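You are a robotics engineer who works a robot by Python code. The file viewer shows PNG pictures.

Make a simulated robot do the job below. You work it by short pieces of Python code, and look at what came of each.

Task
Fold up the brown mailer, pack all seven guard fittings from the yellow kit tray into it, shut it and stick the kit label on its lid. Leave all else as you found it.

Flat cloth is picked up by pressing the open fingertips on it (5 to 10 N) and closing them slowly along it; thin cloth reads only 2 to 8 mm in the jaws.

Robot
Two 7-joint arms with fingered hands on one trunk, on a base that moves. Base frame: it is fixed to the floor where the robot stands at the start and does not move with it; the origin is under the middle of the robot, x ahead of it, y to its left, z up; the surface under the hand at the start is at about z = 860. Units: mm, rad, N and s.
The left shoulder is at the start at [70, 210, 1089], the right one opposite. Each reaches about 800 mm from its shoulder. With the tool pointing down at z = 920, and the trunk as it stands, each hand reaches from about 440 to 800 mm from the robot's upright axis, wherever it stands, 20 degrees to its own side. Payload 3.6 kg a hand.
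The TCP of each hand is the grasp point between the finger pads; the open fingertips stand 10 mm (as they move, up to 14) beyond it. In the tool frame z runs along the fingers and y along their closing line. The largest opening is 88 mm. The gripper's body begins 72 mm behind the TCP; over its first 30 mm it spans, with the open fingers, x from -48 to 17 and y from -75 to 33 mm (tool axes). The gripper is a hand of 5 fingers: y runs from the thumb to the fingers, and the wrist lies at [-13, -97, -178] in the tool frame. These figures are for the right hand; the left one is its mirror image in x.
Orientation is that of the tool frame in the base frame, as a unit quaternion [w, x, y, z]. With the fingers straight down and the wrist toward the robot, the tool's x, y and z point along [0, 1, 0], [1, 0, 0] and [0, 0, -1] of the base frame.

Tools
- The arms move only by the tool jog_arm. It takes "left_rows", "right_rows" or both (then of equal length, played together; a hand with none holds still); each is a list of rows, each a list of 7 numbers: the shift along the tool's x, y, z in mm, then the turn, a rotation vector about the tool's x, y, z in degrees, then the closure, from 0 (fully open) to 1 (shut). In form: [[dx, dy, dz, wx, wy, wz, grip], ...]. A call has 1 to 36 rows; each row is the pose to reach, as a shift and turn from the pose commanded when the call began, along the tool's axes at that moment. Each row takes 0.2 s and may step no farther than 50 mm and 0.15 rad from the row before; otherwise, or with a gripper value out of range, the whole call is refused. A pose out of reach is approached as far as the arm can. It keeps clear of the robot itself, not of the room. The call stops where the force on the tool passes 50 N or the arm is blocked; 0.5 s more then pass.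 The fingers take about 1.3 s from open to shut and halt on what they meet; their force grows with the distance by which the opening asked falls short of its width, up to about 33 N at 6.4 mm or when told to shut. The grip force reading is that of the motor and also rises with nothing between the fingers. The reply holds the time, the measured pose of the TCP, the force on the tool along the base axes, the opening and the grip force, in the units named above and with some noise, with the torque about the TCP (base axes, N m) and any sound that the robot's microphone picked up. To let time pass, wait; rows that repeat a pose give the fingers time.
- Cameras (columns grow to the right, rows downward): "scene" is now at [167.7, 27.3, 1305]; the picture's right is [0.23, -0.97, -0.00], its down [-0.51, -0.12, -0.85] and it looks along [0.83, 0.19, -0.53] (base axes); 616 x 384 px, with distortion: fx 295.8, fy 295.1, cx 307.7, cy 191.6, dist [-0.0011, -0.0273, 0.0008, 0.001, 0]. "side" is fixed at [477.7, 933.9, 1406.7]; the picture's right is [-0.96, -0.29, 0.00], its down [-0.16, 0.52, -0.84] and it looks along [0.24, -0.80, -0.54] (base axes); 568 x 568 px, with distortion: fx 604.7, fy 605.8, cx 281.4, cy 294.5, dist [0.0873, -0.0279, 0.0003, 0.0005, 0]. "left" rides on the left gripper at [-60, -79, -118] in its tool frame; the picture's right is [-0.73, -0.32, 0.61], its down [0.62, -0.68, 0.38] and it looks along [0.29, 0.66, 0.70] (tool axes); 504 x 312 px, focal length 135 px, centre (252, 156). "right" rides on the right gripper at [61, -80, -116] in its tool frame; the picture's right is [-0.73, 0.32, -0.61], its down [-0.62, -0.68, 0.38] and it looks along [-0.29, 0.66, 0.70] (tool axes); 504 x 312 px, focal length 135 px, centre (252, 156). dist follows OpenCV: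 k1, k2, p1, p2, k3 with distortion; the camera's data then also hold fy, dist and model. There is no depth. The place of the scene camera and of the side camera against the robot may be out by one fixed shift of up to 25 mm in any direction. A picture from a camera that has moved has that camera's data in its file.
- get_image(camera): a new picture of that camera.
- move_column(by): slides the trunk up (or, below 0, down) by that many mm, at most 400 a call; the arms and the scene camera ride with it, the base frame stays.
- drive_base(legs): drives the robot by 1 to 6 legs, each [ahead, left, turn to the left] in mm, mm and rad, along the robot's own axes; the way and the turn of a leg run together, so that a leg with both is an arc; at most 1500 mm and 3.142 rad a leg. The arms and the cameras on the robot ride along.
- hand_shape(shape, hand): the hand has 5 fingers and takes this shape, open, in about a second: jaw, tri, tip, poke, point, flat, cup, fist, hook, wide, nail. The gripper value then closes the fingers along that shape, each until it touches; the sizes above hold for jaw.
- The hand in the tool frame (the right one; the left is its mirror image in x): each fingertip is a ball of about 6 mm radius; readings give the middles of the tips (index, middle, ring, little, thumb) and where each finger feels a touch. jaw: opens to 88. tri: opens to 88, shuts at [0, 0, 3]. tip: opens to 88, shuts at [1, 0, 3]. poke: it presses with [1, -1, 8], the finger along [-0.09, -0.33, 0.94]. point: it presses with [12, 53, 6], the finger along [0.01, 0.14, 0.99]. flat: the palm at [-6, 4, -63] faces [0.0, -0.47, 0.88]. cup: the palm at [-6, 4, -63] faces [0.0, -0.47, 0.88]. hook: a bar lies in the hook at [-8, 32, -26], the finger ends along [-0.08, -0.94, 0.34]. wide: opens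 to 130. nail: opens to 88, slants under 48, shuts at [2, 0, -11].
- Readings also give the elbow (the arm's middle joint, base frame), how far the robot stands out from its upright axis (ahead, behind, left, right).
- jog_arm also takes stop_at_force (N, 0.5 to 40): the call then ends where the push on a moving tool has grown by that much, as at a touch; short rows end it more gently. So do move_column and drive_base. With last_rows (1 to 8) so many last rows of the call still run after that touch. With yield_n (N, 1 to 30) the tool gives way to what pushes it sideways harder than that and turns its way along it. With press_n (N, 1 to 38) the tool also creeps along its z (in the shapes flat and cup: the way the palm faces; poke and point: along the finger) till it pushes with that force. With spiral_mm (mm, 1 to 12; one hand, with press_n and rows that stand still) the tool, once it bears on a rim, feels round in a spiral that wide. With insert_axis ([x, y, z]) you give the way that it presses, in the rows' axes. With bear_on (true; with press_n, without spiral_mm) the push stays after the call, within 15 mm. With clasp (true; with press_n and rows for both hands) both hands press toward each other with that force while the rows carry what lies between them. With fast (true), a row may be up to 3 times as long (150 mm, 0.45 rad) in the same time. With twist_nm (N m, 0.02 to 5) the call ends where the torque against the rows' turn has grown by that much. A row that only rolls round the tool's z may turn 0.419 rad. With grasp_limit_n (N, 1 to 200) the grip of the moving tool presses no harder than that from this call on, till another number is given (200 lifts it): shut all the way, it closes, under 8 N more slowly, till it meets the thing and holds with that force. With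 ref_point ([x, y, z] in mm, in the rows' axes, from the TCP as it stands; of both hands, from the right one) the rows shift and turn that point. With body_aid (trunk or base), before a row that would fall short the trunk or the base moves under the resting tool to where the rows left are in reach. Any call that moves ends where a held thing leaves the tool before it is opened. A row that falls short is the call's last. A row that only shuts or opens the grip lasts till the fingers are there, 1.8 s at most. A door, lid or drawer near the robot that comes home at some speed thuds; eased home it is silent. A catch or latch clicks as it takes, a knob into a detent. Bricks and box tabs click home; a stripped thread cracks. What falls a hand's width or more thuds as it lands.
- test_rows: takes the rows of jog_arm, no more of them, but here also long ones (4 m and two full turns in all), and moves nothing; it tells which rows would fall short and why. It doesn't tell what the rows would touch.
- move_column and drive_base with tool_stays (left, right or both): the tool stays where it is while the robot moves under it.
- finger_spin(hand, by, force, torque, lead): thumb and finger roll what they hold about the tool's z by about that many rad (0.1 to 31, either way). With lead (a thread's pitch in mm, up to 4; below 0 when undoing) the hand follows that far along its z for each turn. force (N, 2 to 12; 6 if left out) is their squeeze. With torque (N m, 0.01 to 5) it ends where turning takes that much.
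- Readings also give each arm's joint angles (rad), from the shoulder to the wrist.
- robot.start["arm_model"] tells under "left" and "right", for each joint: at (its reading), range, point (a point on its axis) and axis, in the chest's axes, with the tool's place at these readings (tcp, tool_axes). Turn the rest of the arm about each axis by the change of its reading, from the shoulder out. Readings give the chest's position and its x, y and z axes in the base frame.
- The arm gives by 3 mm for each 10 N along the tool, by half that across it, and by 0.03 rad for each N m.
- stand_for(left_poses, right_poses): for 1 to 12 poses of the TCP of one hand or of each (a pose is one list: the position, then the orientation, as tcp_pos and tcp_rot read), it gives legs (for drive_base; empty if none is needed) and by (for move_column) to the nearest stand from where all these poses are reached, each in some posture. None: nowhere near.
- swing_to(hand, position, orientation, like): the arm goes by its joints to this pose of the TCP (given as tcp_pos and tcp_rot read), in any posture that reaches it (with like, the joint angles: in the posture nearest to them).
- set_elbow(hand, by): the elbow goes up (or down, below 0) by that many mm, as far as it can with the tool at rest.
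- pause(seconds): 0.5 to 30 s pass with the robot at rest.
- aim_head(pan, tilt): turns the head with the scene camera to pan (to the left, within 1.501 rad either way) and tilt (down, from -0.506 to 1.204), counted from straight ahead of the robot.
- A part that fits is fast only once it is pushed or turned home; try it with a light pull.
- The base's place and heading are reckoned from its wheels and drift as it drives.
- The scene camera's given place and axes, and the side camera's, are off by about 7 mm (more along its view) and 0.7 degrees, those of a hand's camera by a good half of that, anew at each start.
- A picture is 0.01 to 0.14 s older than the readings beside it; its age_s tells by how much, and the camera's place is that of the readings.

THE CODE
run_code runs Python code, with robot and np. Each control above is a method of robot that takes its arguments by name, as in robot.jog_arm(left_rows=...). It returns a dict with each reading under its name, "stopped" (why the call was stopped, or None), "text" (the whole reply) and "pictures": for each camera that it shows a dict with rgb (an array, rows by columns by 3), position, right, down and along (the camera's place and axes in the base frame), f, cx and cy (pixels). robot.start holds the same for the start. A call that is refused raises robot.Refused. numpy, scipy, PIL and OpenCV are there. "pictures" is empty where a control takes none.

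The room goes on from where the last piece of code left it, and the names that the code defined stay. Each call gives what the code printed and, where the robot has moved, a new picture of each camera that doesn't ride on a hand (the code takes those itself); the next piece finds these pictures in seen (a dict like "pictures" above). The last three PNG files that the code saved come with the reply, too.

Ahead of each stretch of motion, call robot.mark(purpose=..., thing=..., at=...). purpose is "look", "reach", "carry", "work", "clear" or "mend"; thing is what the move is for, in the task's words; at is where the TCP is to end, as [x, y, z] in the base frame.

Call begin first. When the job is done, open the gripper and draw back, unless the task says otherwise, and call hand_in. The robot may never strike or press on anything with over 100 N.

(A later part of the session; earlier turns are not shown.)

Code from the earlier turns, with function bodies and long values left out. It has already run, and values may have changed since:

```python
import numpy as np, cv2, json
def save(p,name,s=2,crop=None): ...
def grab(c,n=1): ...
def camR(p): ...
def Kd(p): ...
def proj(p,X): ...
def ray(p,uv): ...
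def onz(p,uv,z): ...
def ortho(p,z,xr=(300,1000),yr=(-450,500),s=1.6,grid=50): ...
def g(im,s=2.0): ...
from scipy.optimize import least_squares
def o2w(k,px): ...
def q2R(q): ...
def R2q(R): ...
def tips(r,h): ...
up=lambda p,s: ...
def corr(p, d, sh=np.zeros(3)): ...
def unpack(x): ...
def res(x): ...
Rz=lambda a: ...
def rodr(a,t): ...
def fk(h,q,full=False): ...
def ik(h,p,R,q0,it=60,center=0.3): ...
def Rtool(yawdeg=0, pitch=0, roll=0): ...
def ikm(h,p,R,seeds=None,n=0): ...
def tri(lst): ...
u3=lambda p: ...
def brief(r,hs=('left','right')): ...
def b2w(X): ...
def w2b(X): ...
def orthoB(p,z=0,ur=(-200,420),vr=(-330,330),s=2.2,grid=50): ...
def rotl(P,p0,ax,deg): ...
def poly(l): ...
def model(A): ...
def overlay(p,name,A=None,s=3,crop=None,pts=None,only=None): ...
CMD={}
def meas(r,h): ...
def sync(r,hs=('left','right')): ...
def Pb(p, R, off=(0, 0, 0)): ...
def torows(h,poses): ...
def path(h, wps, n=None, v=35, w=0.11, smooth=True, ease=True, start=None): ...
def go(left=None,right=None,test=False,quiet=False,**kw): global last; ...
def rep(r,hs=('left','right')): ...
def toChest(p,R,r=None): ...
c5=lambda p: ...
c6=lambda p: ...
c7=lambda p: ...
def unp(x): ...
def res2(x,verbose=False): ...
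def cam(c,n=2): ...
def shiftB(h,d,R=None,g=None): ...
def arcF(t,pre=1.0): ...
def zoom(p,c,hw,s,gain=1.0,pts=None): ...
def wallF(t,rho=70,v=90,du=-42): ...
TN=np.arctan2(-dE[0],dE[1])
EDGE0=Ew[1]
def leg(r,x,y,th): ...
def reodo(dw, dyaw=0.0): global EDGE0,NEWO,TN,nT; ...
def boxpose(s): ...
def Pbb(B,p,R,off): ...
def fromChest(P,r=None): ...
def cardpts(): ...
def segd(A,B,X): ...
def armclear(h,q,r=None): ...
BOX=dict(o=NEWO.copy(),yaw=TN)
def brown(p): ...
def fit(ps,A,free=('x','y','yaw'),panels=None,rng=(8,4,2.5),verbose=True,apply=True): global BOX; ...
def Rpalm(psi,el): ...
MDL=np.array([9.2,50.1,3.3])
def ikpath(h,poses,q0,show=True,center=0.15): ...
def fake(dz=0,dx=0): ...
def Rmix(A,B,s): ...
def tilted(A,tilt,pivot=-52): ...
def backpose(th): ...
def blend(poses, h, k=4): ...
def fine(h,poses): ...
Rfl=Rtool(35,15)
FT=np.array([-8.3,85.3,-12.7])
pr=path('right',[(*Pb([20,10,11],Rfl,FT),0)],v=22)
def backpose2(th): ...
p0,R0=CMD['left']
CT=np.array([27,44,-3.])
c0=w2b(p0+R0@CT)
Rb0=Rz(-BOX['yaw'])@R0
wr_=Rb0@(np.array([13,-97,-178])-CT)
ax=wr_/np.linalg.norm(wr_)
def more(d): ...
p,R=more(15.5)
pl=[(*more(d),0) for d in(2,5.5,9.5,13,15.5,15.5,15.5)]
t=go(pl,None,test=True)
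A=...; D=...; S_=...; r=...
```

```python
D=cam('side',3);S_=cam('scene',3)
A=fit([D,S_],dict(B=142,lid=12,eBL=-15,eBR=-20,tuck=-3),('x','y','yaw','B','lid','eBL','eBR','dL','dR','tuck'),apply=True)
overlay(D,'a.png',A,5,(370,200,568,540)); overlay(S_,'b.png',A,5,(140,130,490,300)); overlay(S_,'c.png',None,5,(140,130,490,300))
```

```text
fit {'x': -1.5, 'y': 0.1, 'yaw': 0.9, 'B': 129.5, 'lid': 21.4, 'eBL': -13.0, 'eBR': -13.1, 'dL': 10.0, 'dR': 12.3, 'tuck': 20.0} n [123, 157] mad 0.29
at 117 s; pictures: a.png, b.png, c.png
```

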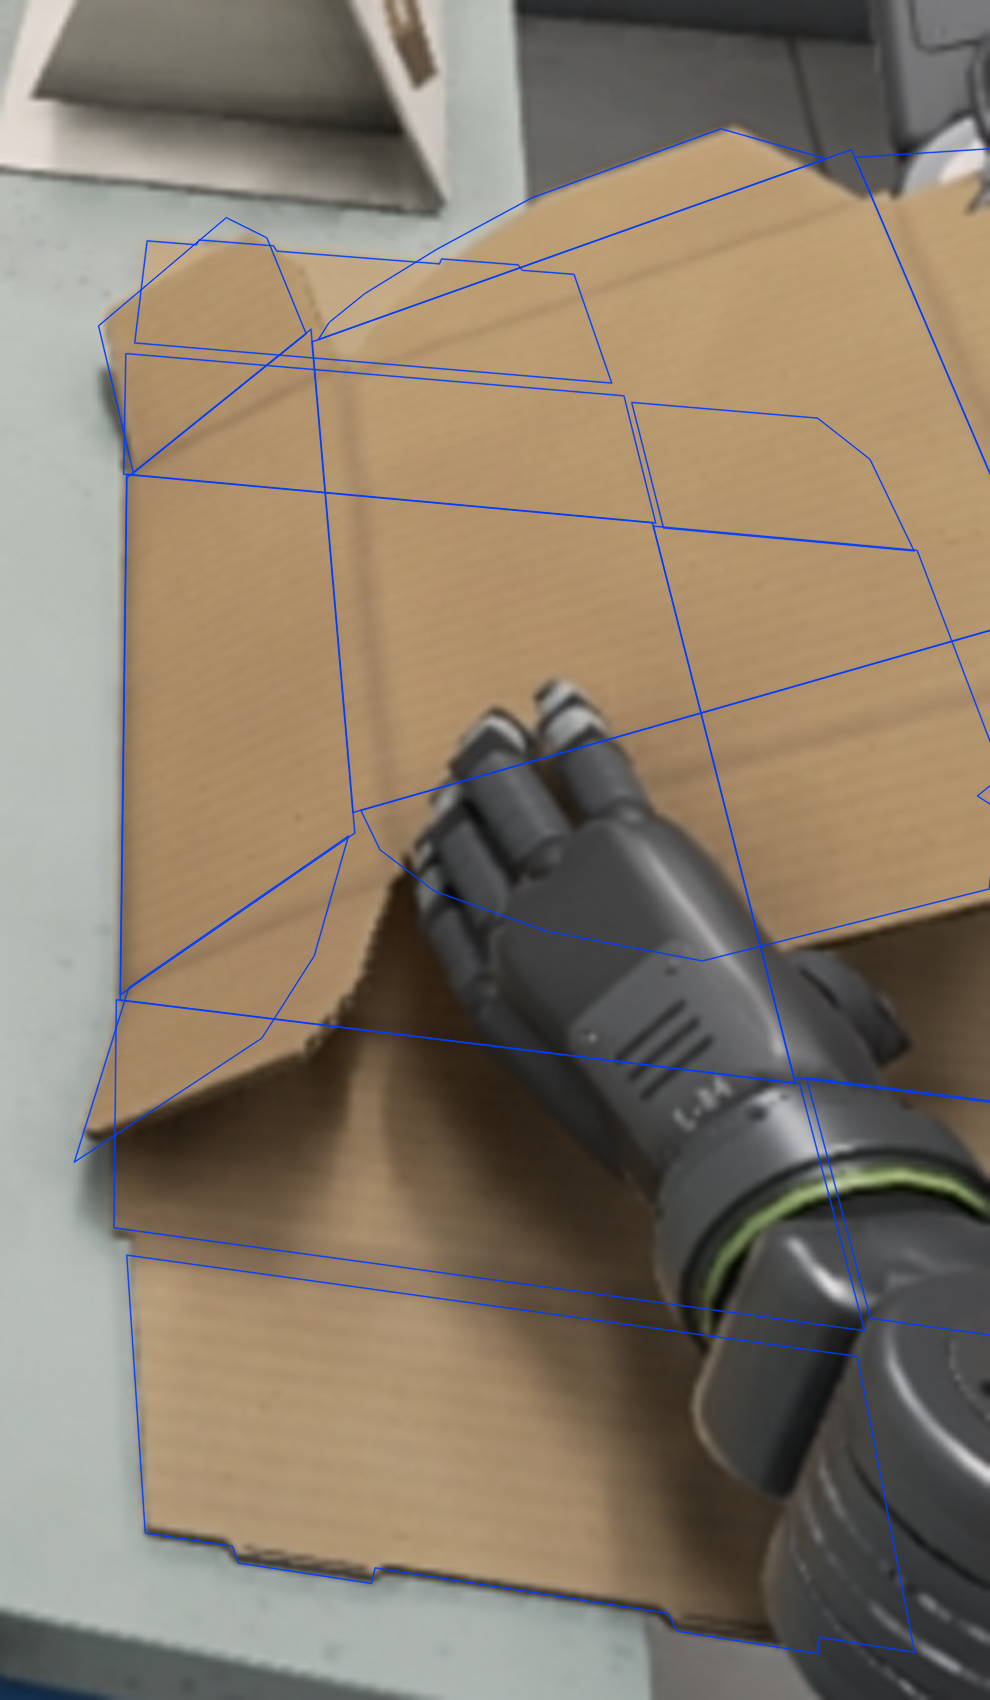

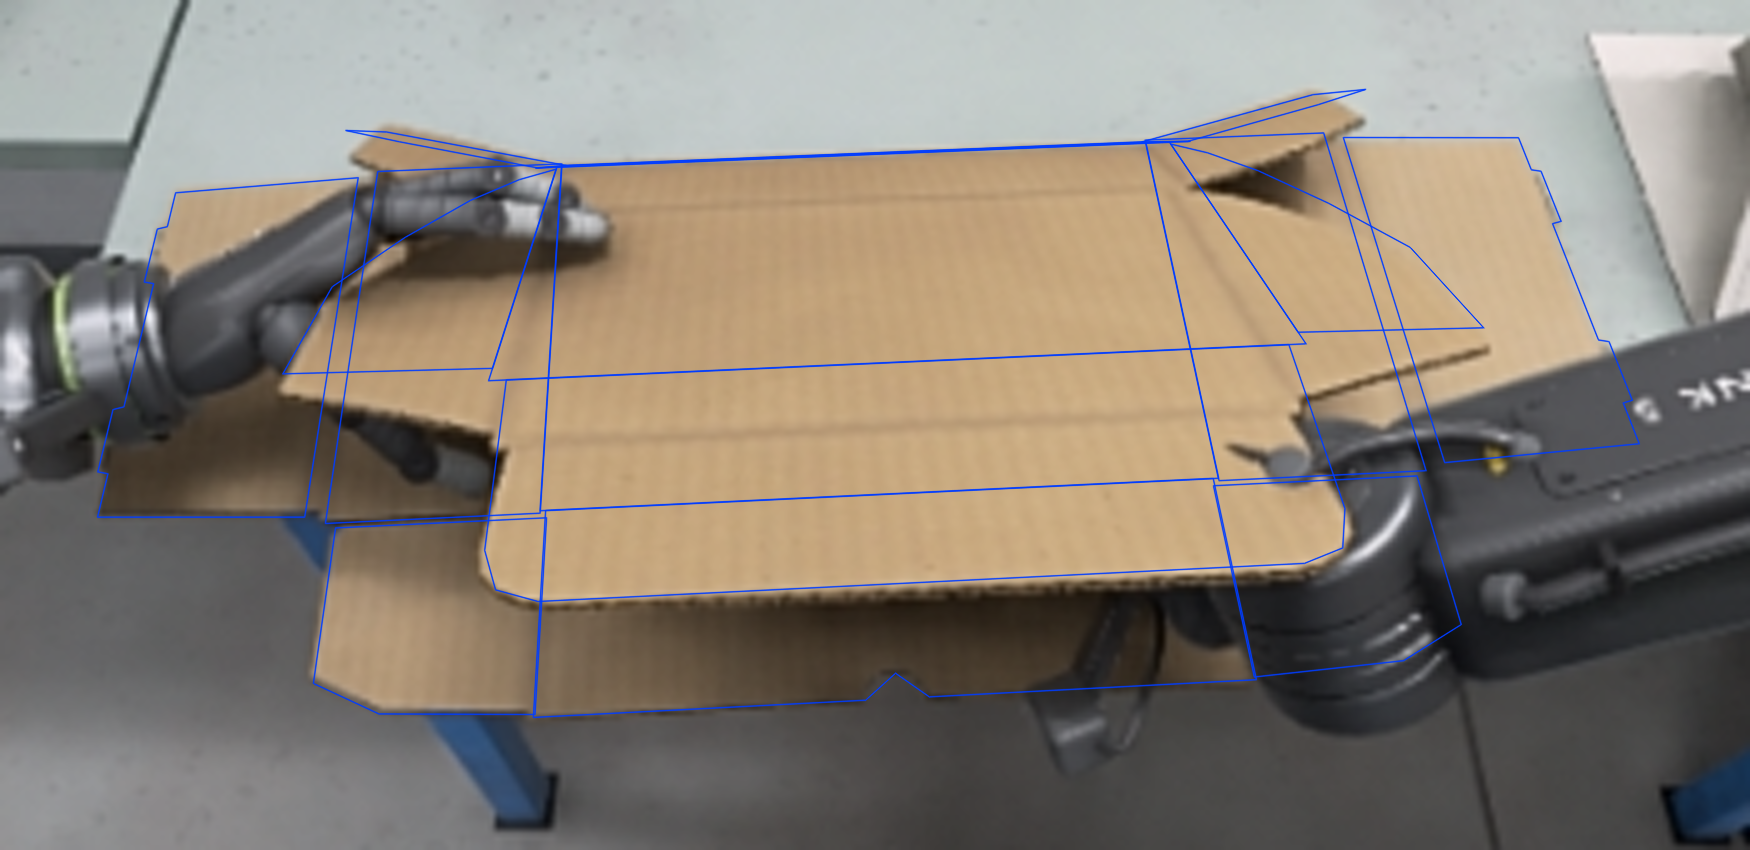

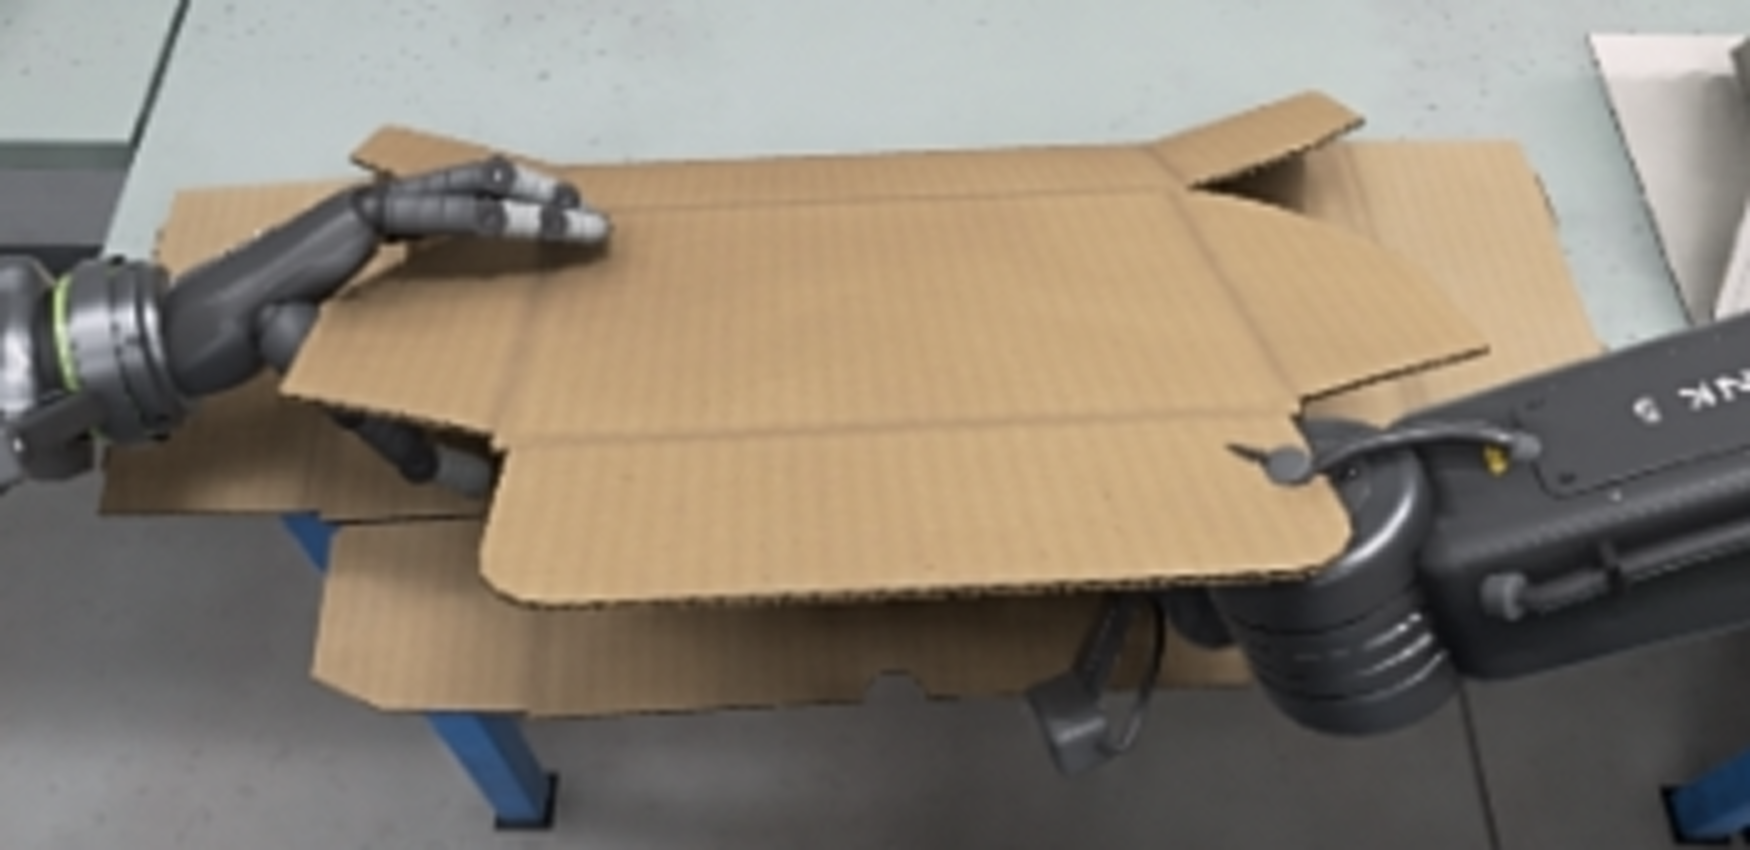

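```python
def fitpts(ob,A,free):
    A=dict(A)
    def f(x):
        M=model({**A,**dict(zip(free,x))}); return np.concatenate([proj(p,b2w(M[k][i]))-uv for p,k,i,uv in ob])
    s=least_squares(f,[A.get(k,0.) for k in free]); print(dict(zip(free,s.x.round(1).tolist())),np.abs(s.fun).mean().round(2)); return {**A,**dict(zip(free,s.x))}
cs=lambda p:up(p,5)+(370,200); cc=lambda p:up(p,5)+(140,130)
A=fitpts([(D,'B',1,cs((398,880))),(D,'B',2,cs((343,362))),(S_,'B',2,cc((1187,187))),(S_,'lid',2,cc((1300,412))),(S_,'lid',1,cc((492,448))),(D,'lid',2,cs((890,197))),(S_,'eBR',2,cc((1365,121))),(S_,'eBL',2,cc((351,160))),(D,'eBL',1,cs((87,1135))),(S_,'dR',5,cc((1490,350))),(S_,'dL',5,cc((280,395)))],dict(B=143,lid=10,eBL=-20,eBR=-20),['B','lid','eBL','eBR','dL','dR'])
robot.mark(purpose="clear",thing="brown mailer, let the back wall spring up",at=[float(x) for x in backpose(76)[0]])
pl=[(*more(d),0) for d in(14,10,5,0)]+[(*backpose2(t),0) for t in(131,123,115,107,99,92,85,80,77,76)]
r=go(fine('left',pl),None)
D=cam('side',2);S_=cam('scene',2)
A=fit([D,S_],dict(B=88,lid=2),('x','y','yaw','B','lid'),rng=(20,10,5,2.5))
A=fit([D,S_],A,('x','y','yaw','B','lid','eBL','eBR','dL','dR','tuck'),rng=(4,2.5))
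overlay(D,'a.png',A,3,(250,80,568,568)); overlay(S_,'b.png',A,3)
```

```text
{'B': 142.6, 'lid': 9.2, 'eBL': -16.2, 'eBR': -14.6, 'dL': -1.8, 'dR': 1.1} 0.45
t=120.8 stopped=None
 right_still pressing with: 11
 right_touch: [[10.9, 80.4, -16.9], [-9.7, 88.1, -14.2], [-28.5, 80.2, -15.8], -, -]
 left joints allow a turn about the tool's z of: [0.873, -1.222]
 left: tcpB=[ 80.09 125.38 132.1 ] cmdB=[ 79.04 125.47 133.33] F_B=[-0.26  0.34 -0.7 ] w=81.1 g=0.2
   idx=[124.85 103.48 126.14] mid=[121.51 102.77 112.86] thumb=[ 35.78 144.61 142.93] q=[0.457, 0.595, -0.391, 1.426, 2.145, -1.044, 0.389] elb=[158.6, 563.7, 977.0]
fit {'x': -1.9, 'y': 0.4, 'yaw': 0.5, 'B': 76.9, 'lid': -1.0} n [131, 151] mad 0.4
fit {'x': -0.0, 'y': -0.1, 'yaw': 0.0, 'B': 77.5, 'lid': -1.9, 'eBL': -2.6, 'eBR': -4.7, 'dL': -1.3, 'dR': -0.7, 'tuck': 0.2} n [138, 151] mad 0.33
at 121 s; pictures: scene, side, a.png, b.png
```

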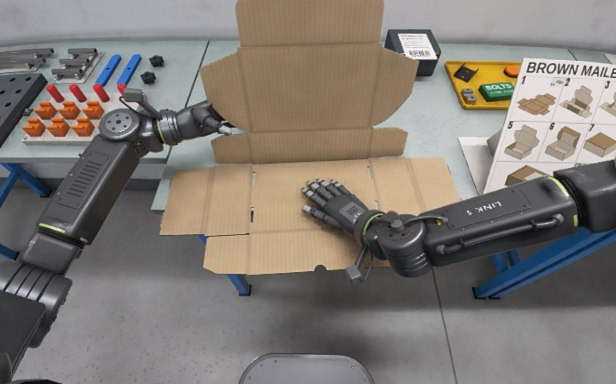

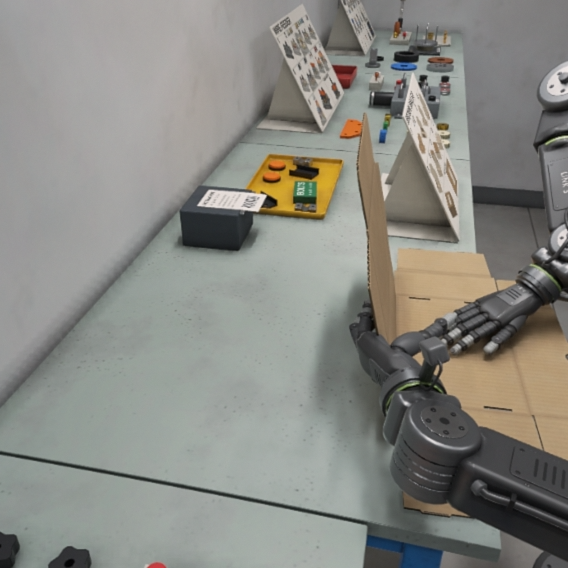

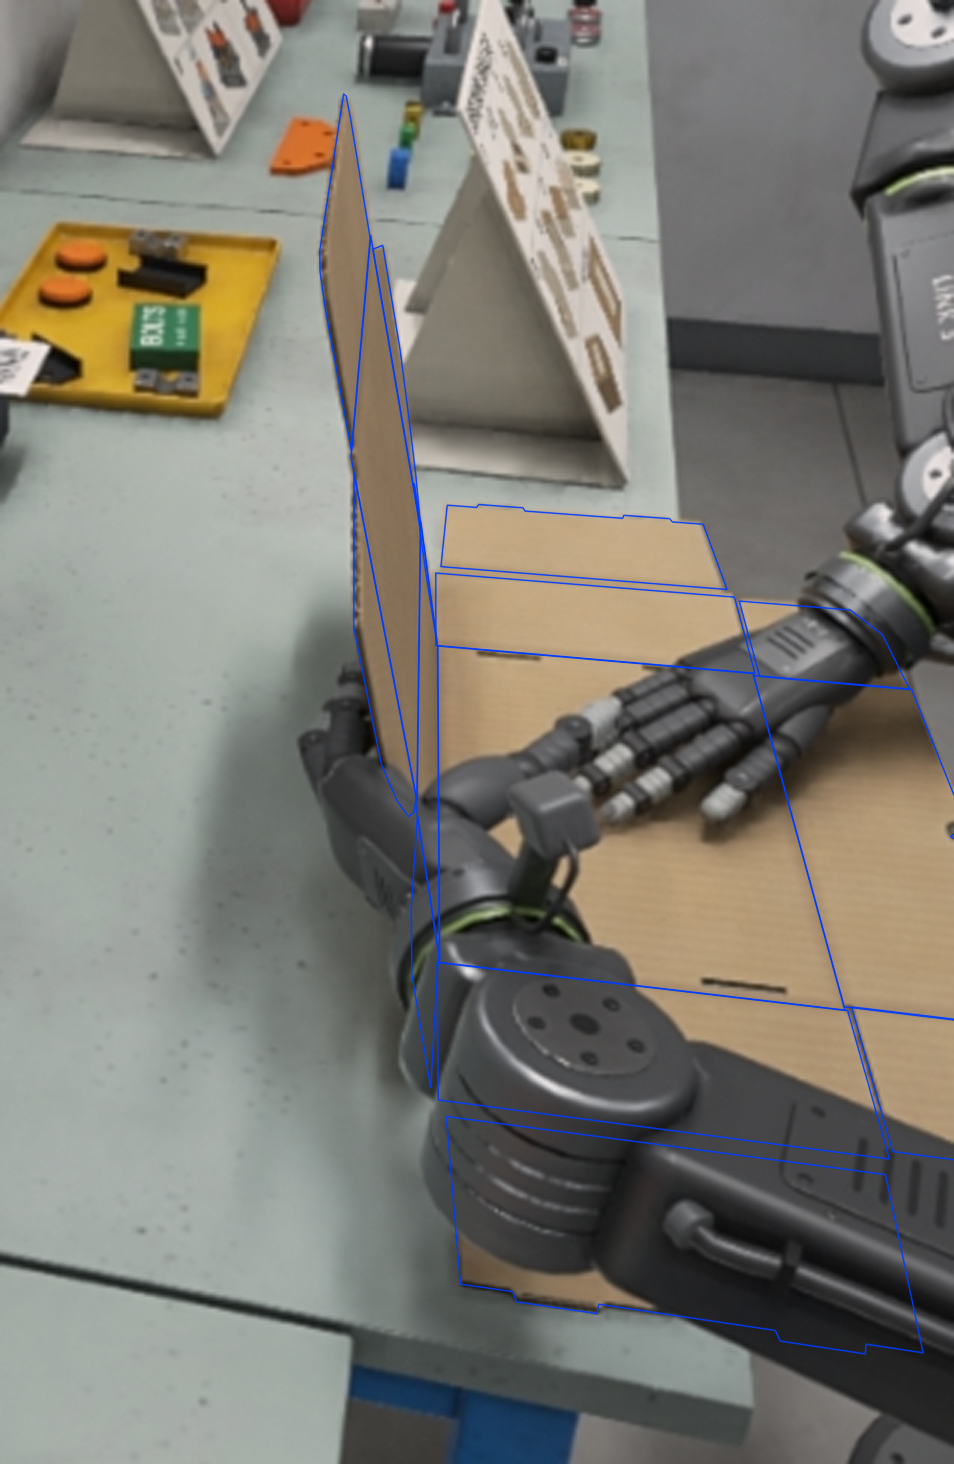

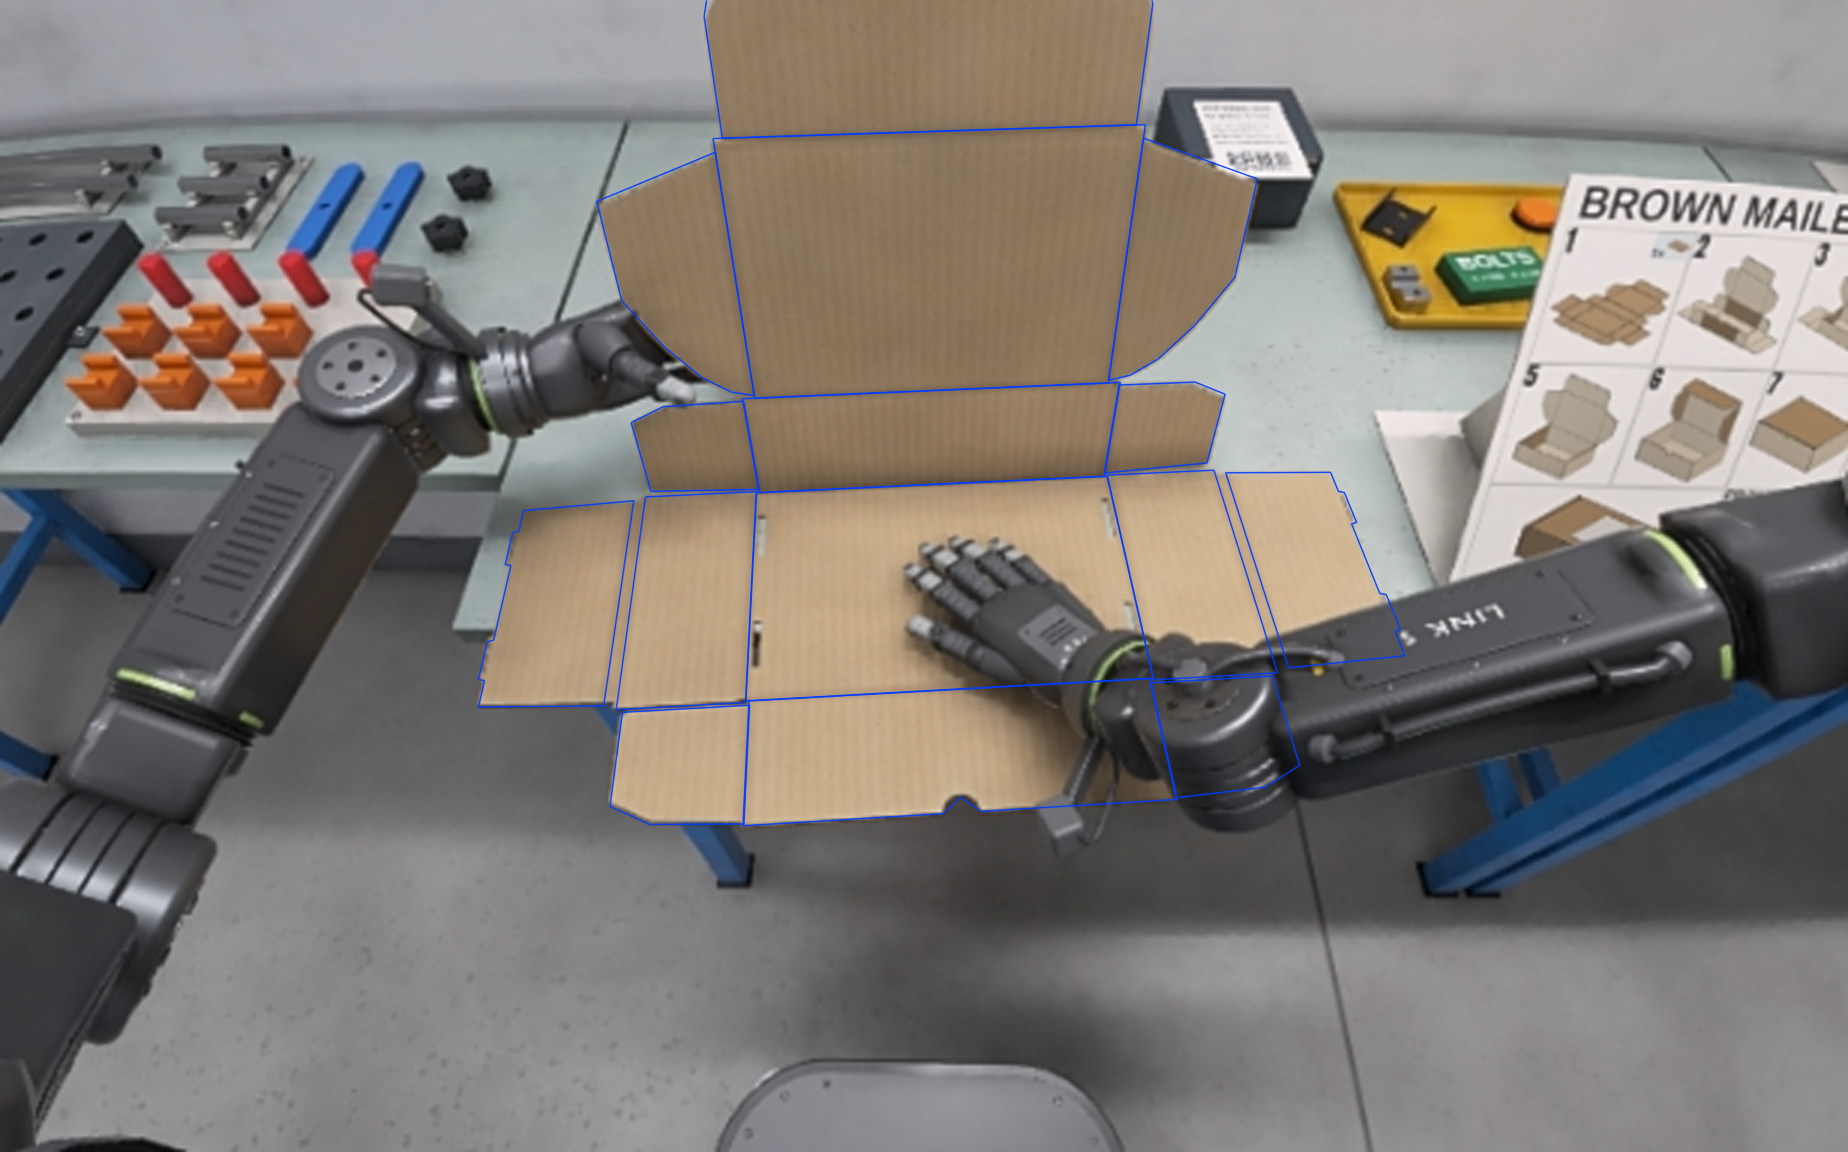

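```python
ST=dict(A)
print(w2b(EDGE0+Rz(TN)@[0,-350,0]),w2b(EDGE0+Rz(TN)@[0,200,0]))
def Rside(sg,yw,dip):
    # hand level, pointing inward (sg=1 left hand), palm toward the robot; yw>0 points more away from the robot; dip>0 points down
    a,d=np.radians([yw,dip]); z=np.array([np.sin(a)*np.cos(d),-sg*np.cos(a)*np.cos(d),-np.sin(d)]); y=np.array([np.cos(a),sg*np.sin(a),0])
    return np.c_[np.cross(y,z),y,z]
def earpt(e,Bw,a,b,sg=1,back=1,off=9.3):
    e,Bw=np.radians([e,Bw]); w=np.array([back*np.cos(Bw),0,np.sin(Bw)]); n=np.array([-back*np.sin(Bw),0,np.cos(Bw)]); v=np.array([0,sg,0.])
    return np.array([82*back,124.5*sg,-1.5])+a*w+b*(np.cos(e)*v+np.sin(e)*n)+off*(np.sin(e)*v-np.cos(e)*n)
Re=Rside(1,0,16); Rnow=Rz(-BOX['yaw'])@CMD['left'][1]
wl=[(*Pb([128,168,108],Rmix(Rnow,Re,0.35),MDL),0),(*Pb([116,190,62],Re,MDL),0),(*Pb(earpt(-8,77,44,60),Re,MDL),0)]
pa=path('left',wl,v=24)
es=[0,10,22,35,48,62,76,90,104,118,132,144,153,158,160,160]
pb=[(*Pb(earpt(e,77+6*np.cos(np.radians(min(e,90)))*min(1,e/20),44,58),Re,MDL),0) for e in es]
robot.mark(purpose="work",thing="brown mailer, fold the back-left ear in",at=[float(x) for x in pb[-1][0]])
t=go(pa+pb,None,test=True); print(len(pa+pb))
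if 'short' not in t['text']:
    r=go(fine('left',pa[:-1]+pb),None)
    D=cam('side',2);S_=cam('scene',2)
    overlay(D,'a.png',dict(B=70,eBL=150),3,(250,80,568,568)); overlay(S_,'b.png',dict(B=70,eBL=150),5,(140,90,400,290))
```

```text
[ -63.25 -266.65   -3.  ] [-21.26 281.74  -3.  ]
every row is in reach
left fingertips at the last pose, as now bent (base frame): [[488.0, 279.0, 924.0], [488.0, 282.0, 910.0], [487.0, 289.0, 897.0], [482.0, 307.0, 889.0], [389.0, 267.0, 919.0]]
26
t=127.0 stopped=None
 left_touch: [-, -, [26.1, 54.7, 5.5], -, -]
 right_still pressing with: 11
 right_touch: [[10.2, 79.0, -14.8], [-9.5, 87.9, -12.9], -, -, -]
 left joints allow a turn about the tool's z of: [0.0, -2.967]
 left: tcpB=[15.28 72.51 55.4 ] cmdB=[13.95 73.81 57.55] F_B=[-0.41 -0.04 -0.3 ] w=81.8 g=0.0
   idx=[61.99 67.96 60.85] mid=[65.41 72.7  46.3 ] thumb=[-34.22  71.61  55.04] q=[0.061, 0.67, -0.487, 1.984, 1.147, -0.368, 0.855] elb=[56.8, 574.9, 949.4]
at 127 s; pictures: scene, side, a.png, b.png
```

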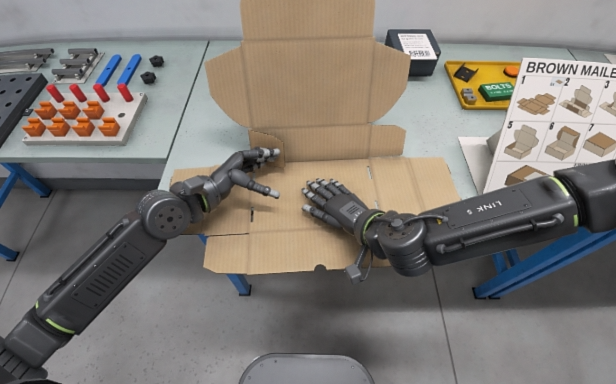

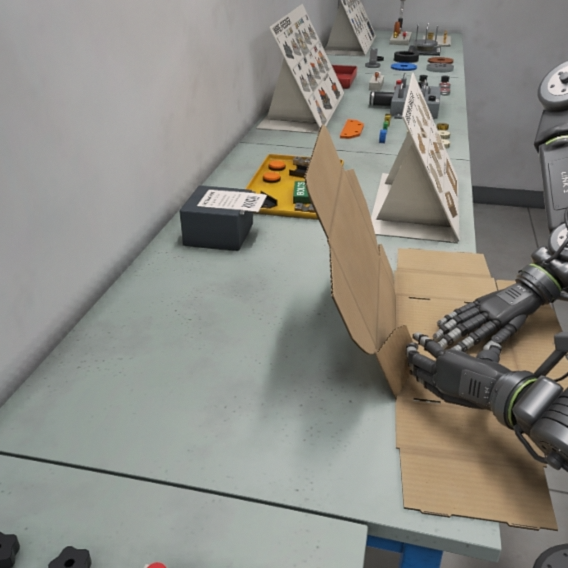

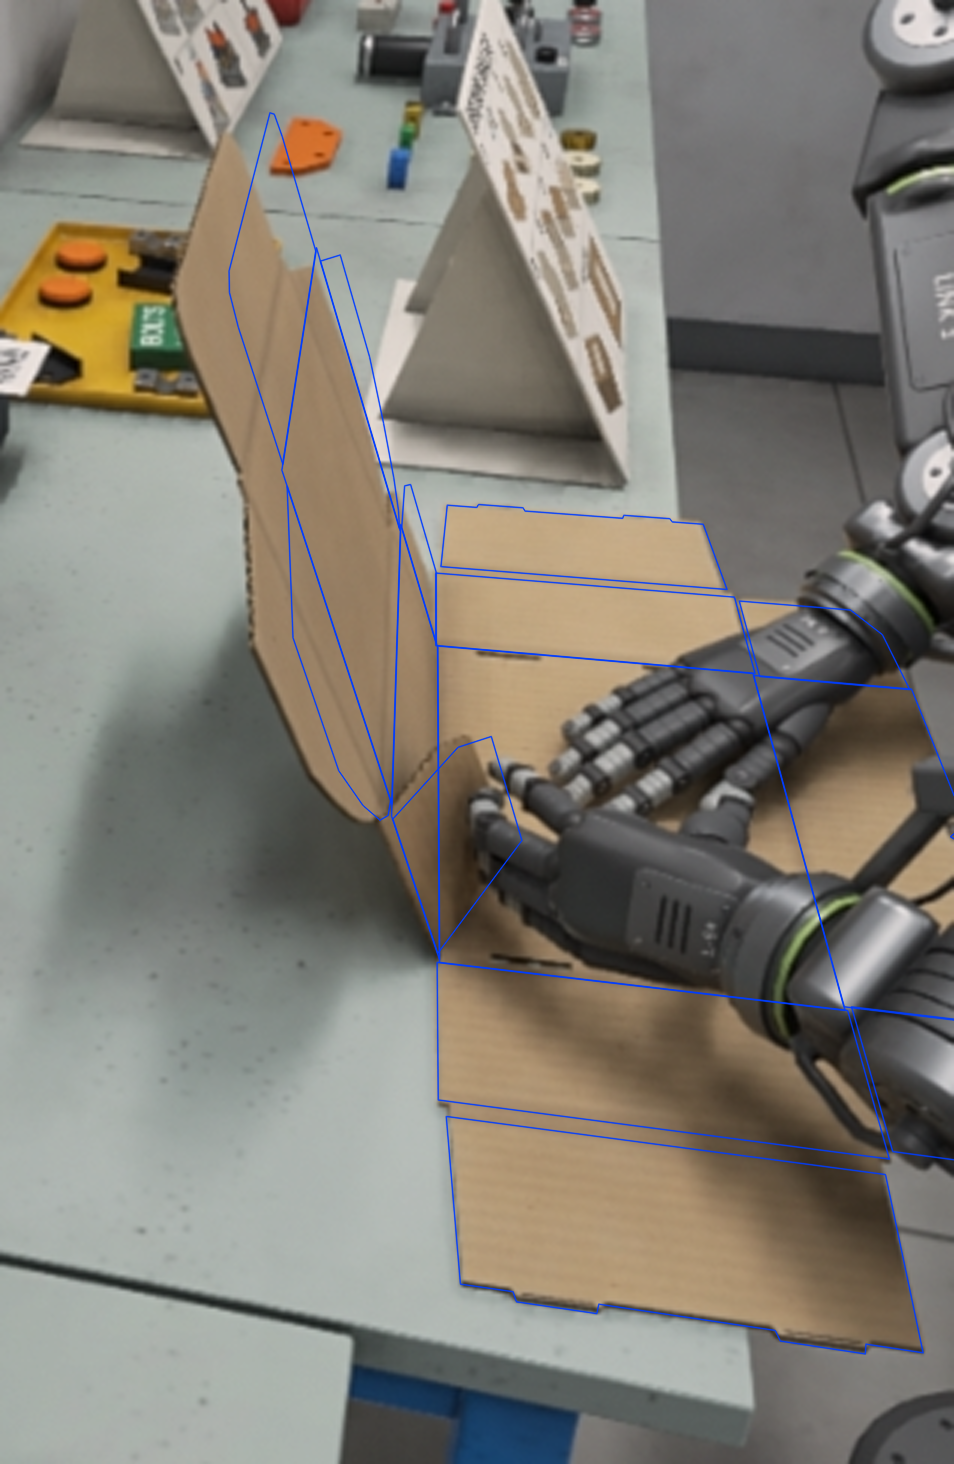

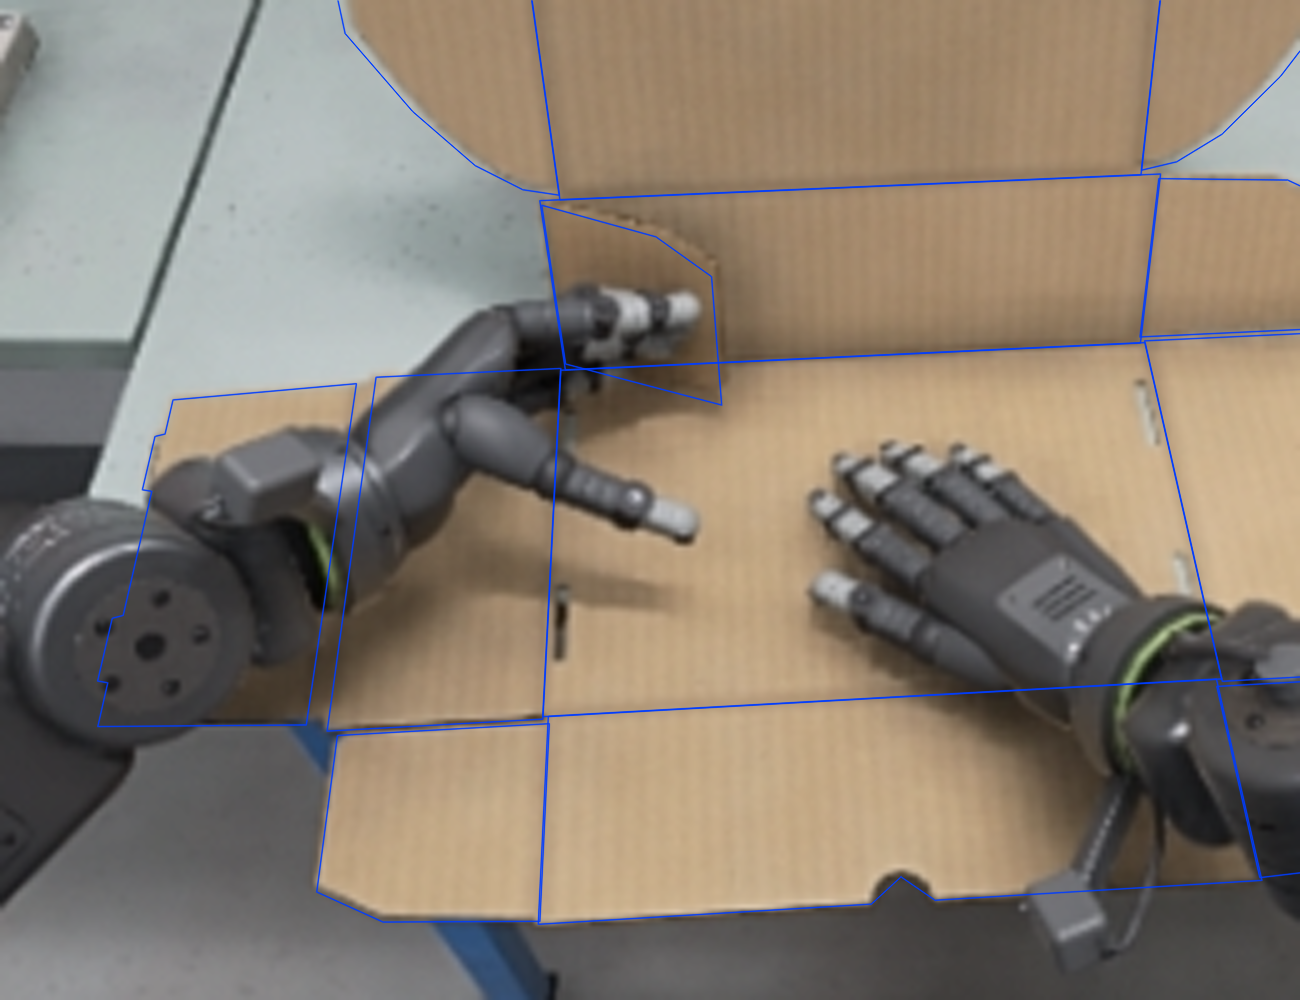

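```python
pb=[(*Pb(earpt(e,77,44,58),Re,MDL),0) for e in(156,146,132,117,102,88,76)]+path('left',[(*Pb([15,190,60],Re,MDL),0),(*Pb([-40,215,75],Rside(1,10,22),MDL),0)],start=(*Pb(earpt(76,77,44,58),Re,MDL),0),v=25,ease=False)
robot.mark(purpose="clear",thing="brown mailer, back-left ear",at=[float(x) for x in pb[-1][0]])
t=go(pb,None,test=True)
if 'short' not in t['text']:
    r=go(fine('left',pb),None)
    D=cam('side',2);S_=cam('scene',2)
    A=fit([D,S_],dict(B=76,lid=-1),('x','y','yaw','B','lid'),rng=(12,8,5,2.5)); A['eBL']=85
    overlay(D,'a.png',A,3,(250,80,568,568)); overlay(S_,'b.png',A,5,(140,90,400,290))
```

```text
every row is in reach
left fingertips at the last pose, as now bent (base frame): [[362.0, 401.0, 950.0], [364.0, 407.0, 937.0], [362.0, 415.0, 925.0], [353.0, 433.0, 919.0], [269.0, 374.0, 946.0]]
t=130.5 stopped=None
 right_still pressing with: 11
 right_touch: [[10.0, 78.9, -15.9], [-8.8, 88.0, -12.9], -, -, -]
 left joints allow a turn about the tool's z of: [0.0, 0.0]
 left: tcpB=[-89.94 205.12  82.3 ] cmdB=[-89.27 205.92  84.77] F_B=[-0.58 -0.52  0.3 ] w=81.8 g=0.0
   idx=[-41.58 209.12  85.89] mid=[-40.77 214.88  73.13] thumb=[-138.53  195.7    81.98] q=[-0.951, 1.333, 0.124, 2.388, 1.918, 0.243, 0.304] elb=[-26.0, 688.4, 1136.7]
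fit {'x': 0.3, 'y': 0.2, 'yaw': 0.1, 'B': 61.8, 'lid': 12.8} n [122, 140] mad 0.53
at 131 s; pictures: scene, side, a.png, b.png
```

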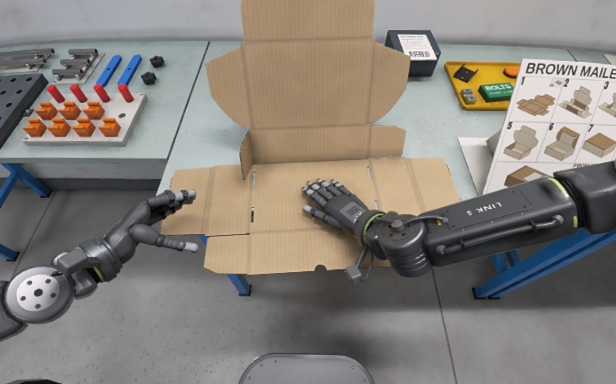

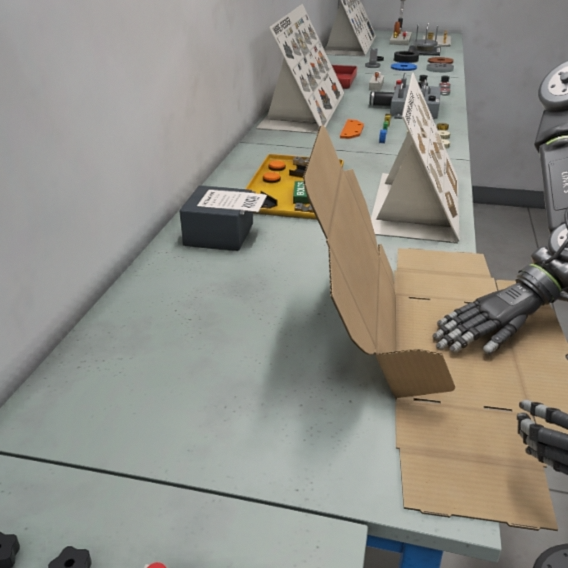

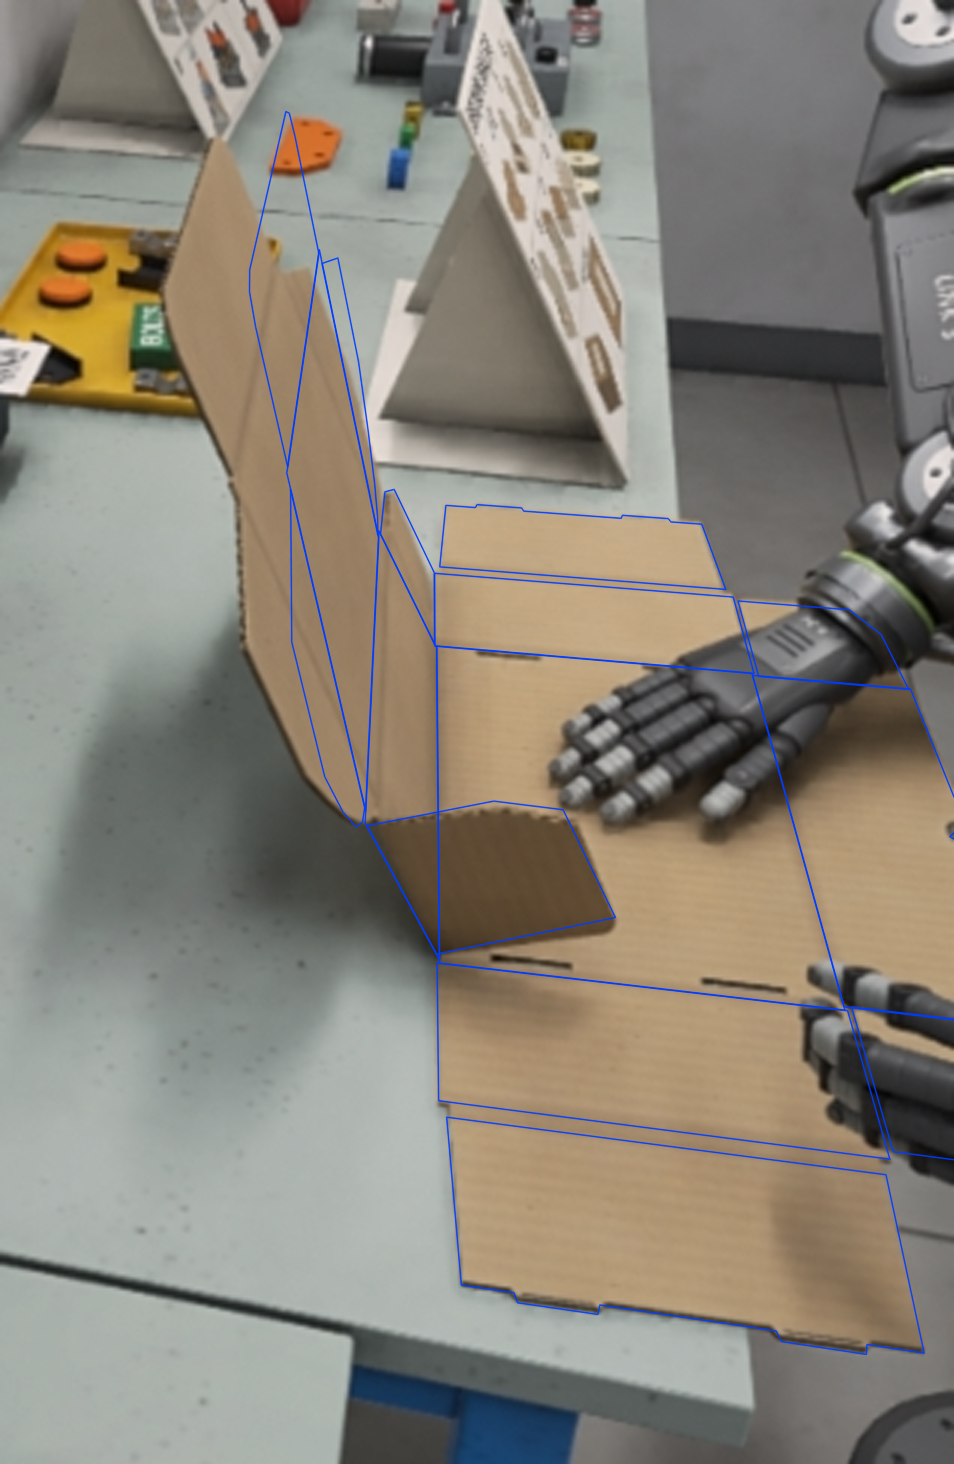

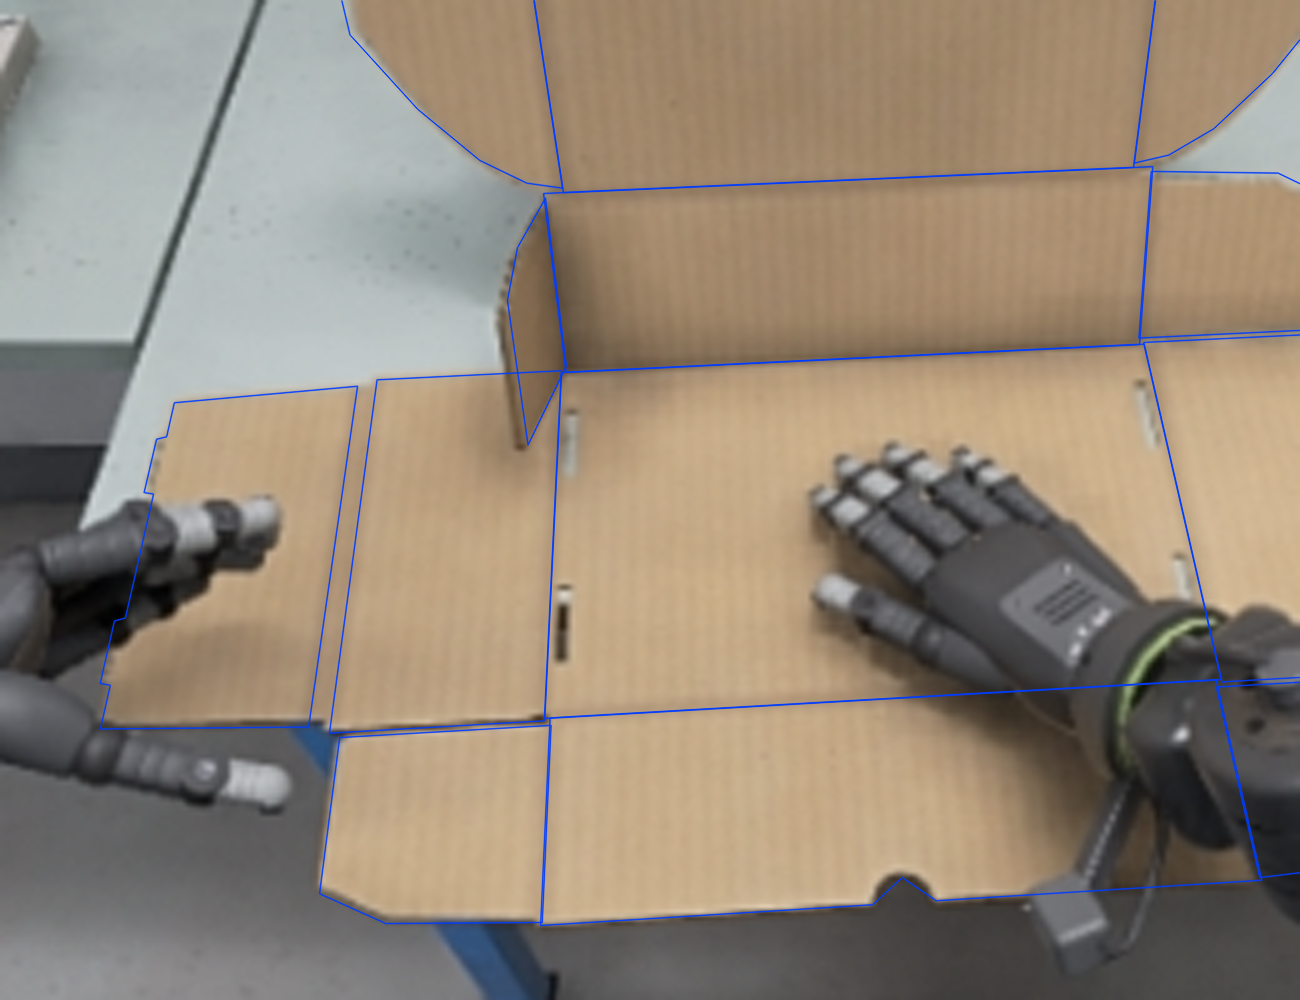

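```python
def look(n=2):
    global D,S_
    D=cam('side',n);S_=cam('scene',n); return [D,S_]
for i in range(2):
    A=fit(look(),dict(B=65,lid=-1,eBL=82),('B','lid'),panels=['lid','tuck','dL','dR'],rng=(8,5,2.5),apply=False)
    if i==0: r=robot.pause(seconds=4)
overlay(D,'a.png',A,3,(250,80,568,568))
```

```text
fit {'B': 65.4, 'lid': -0.6} n [61, 54] mad 0.37
fit {'B': 65.4, 'lid': -0.6} n [63, 54] mad 0.37
at 139 s; pictures: scene, side, a.png
```

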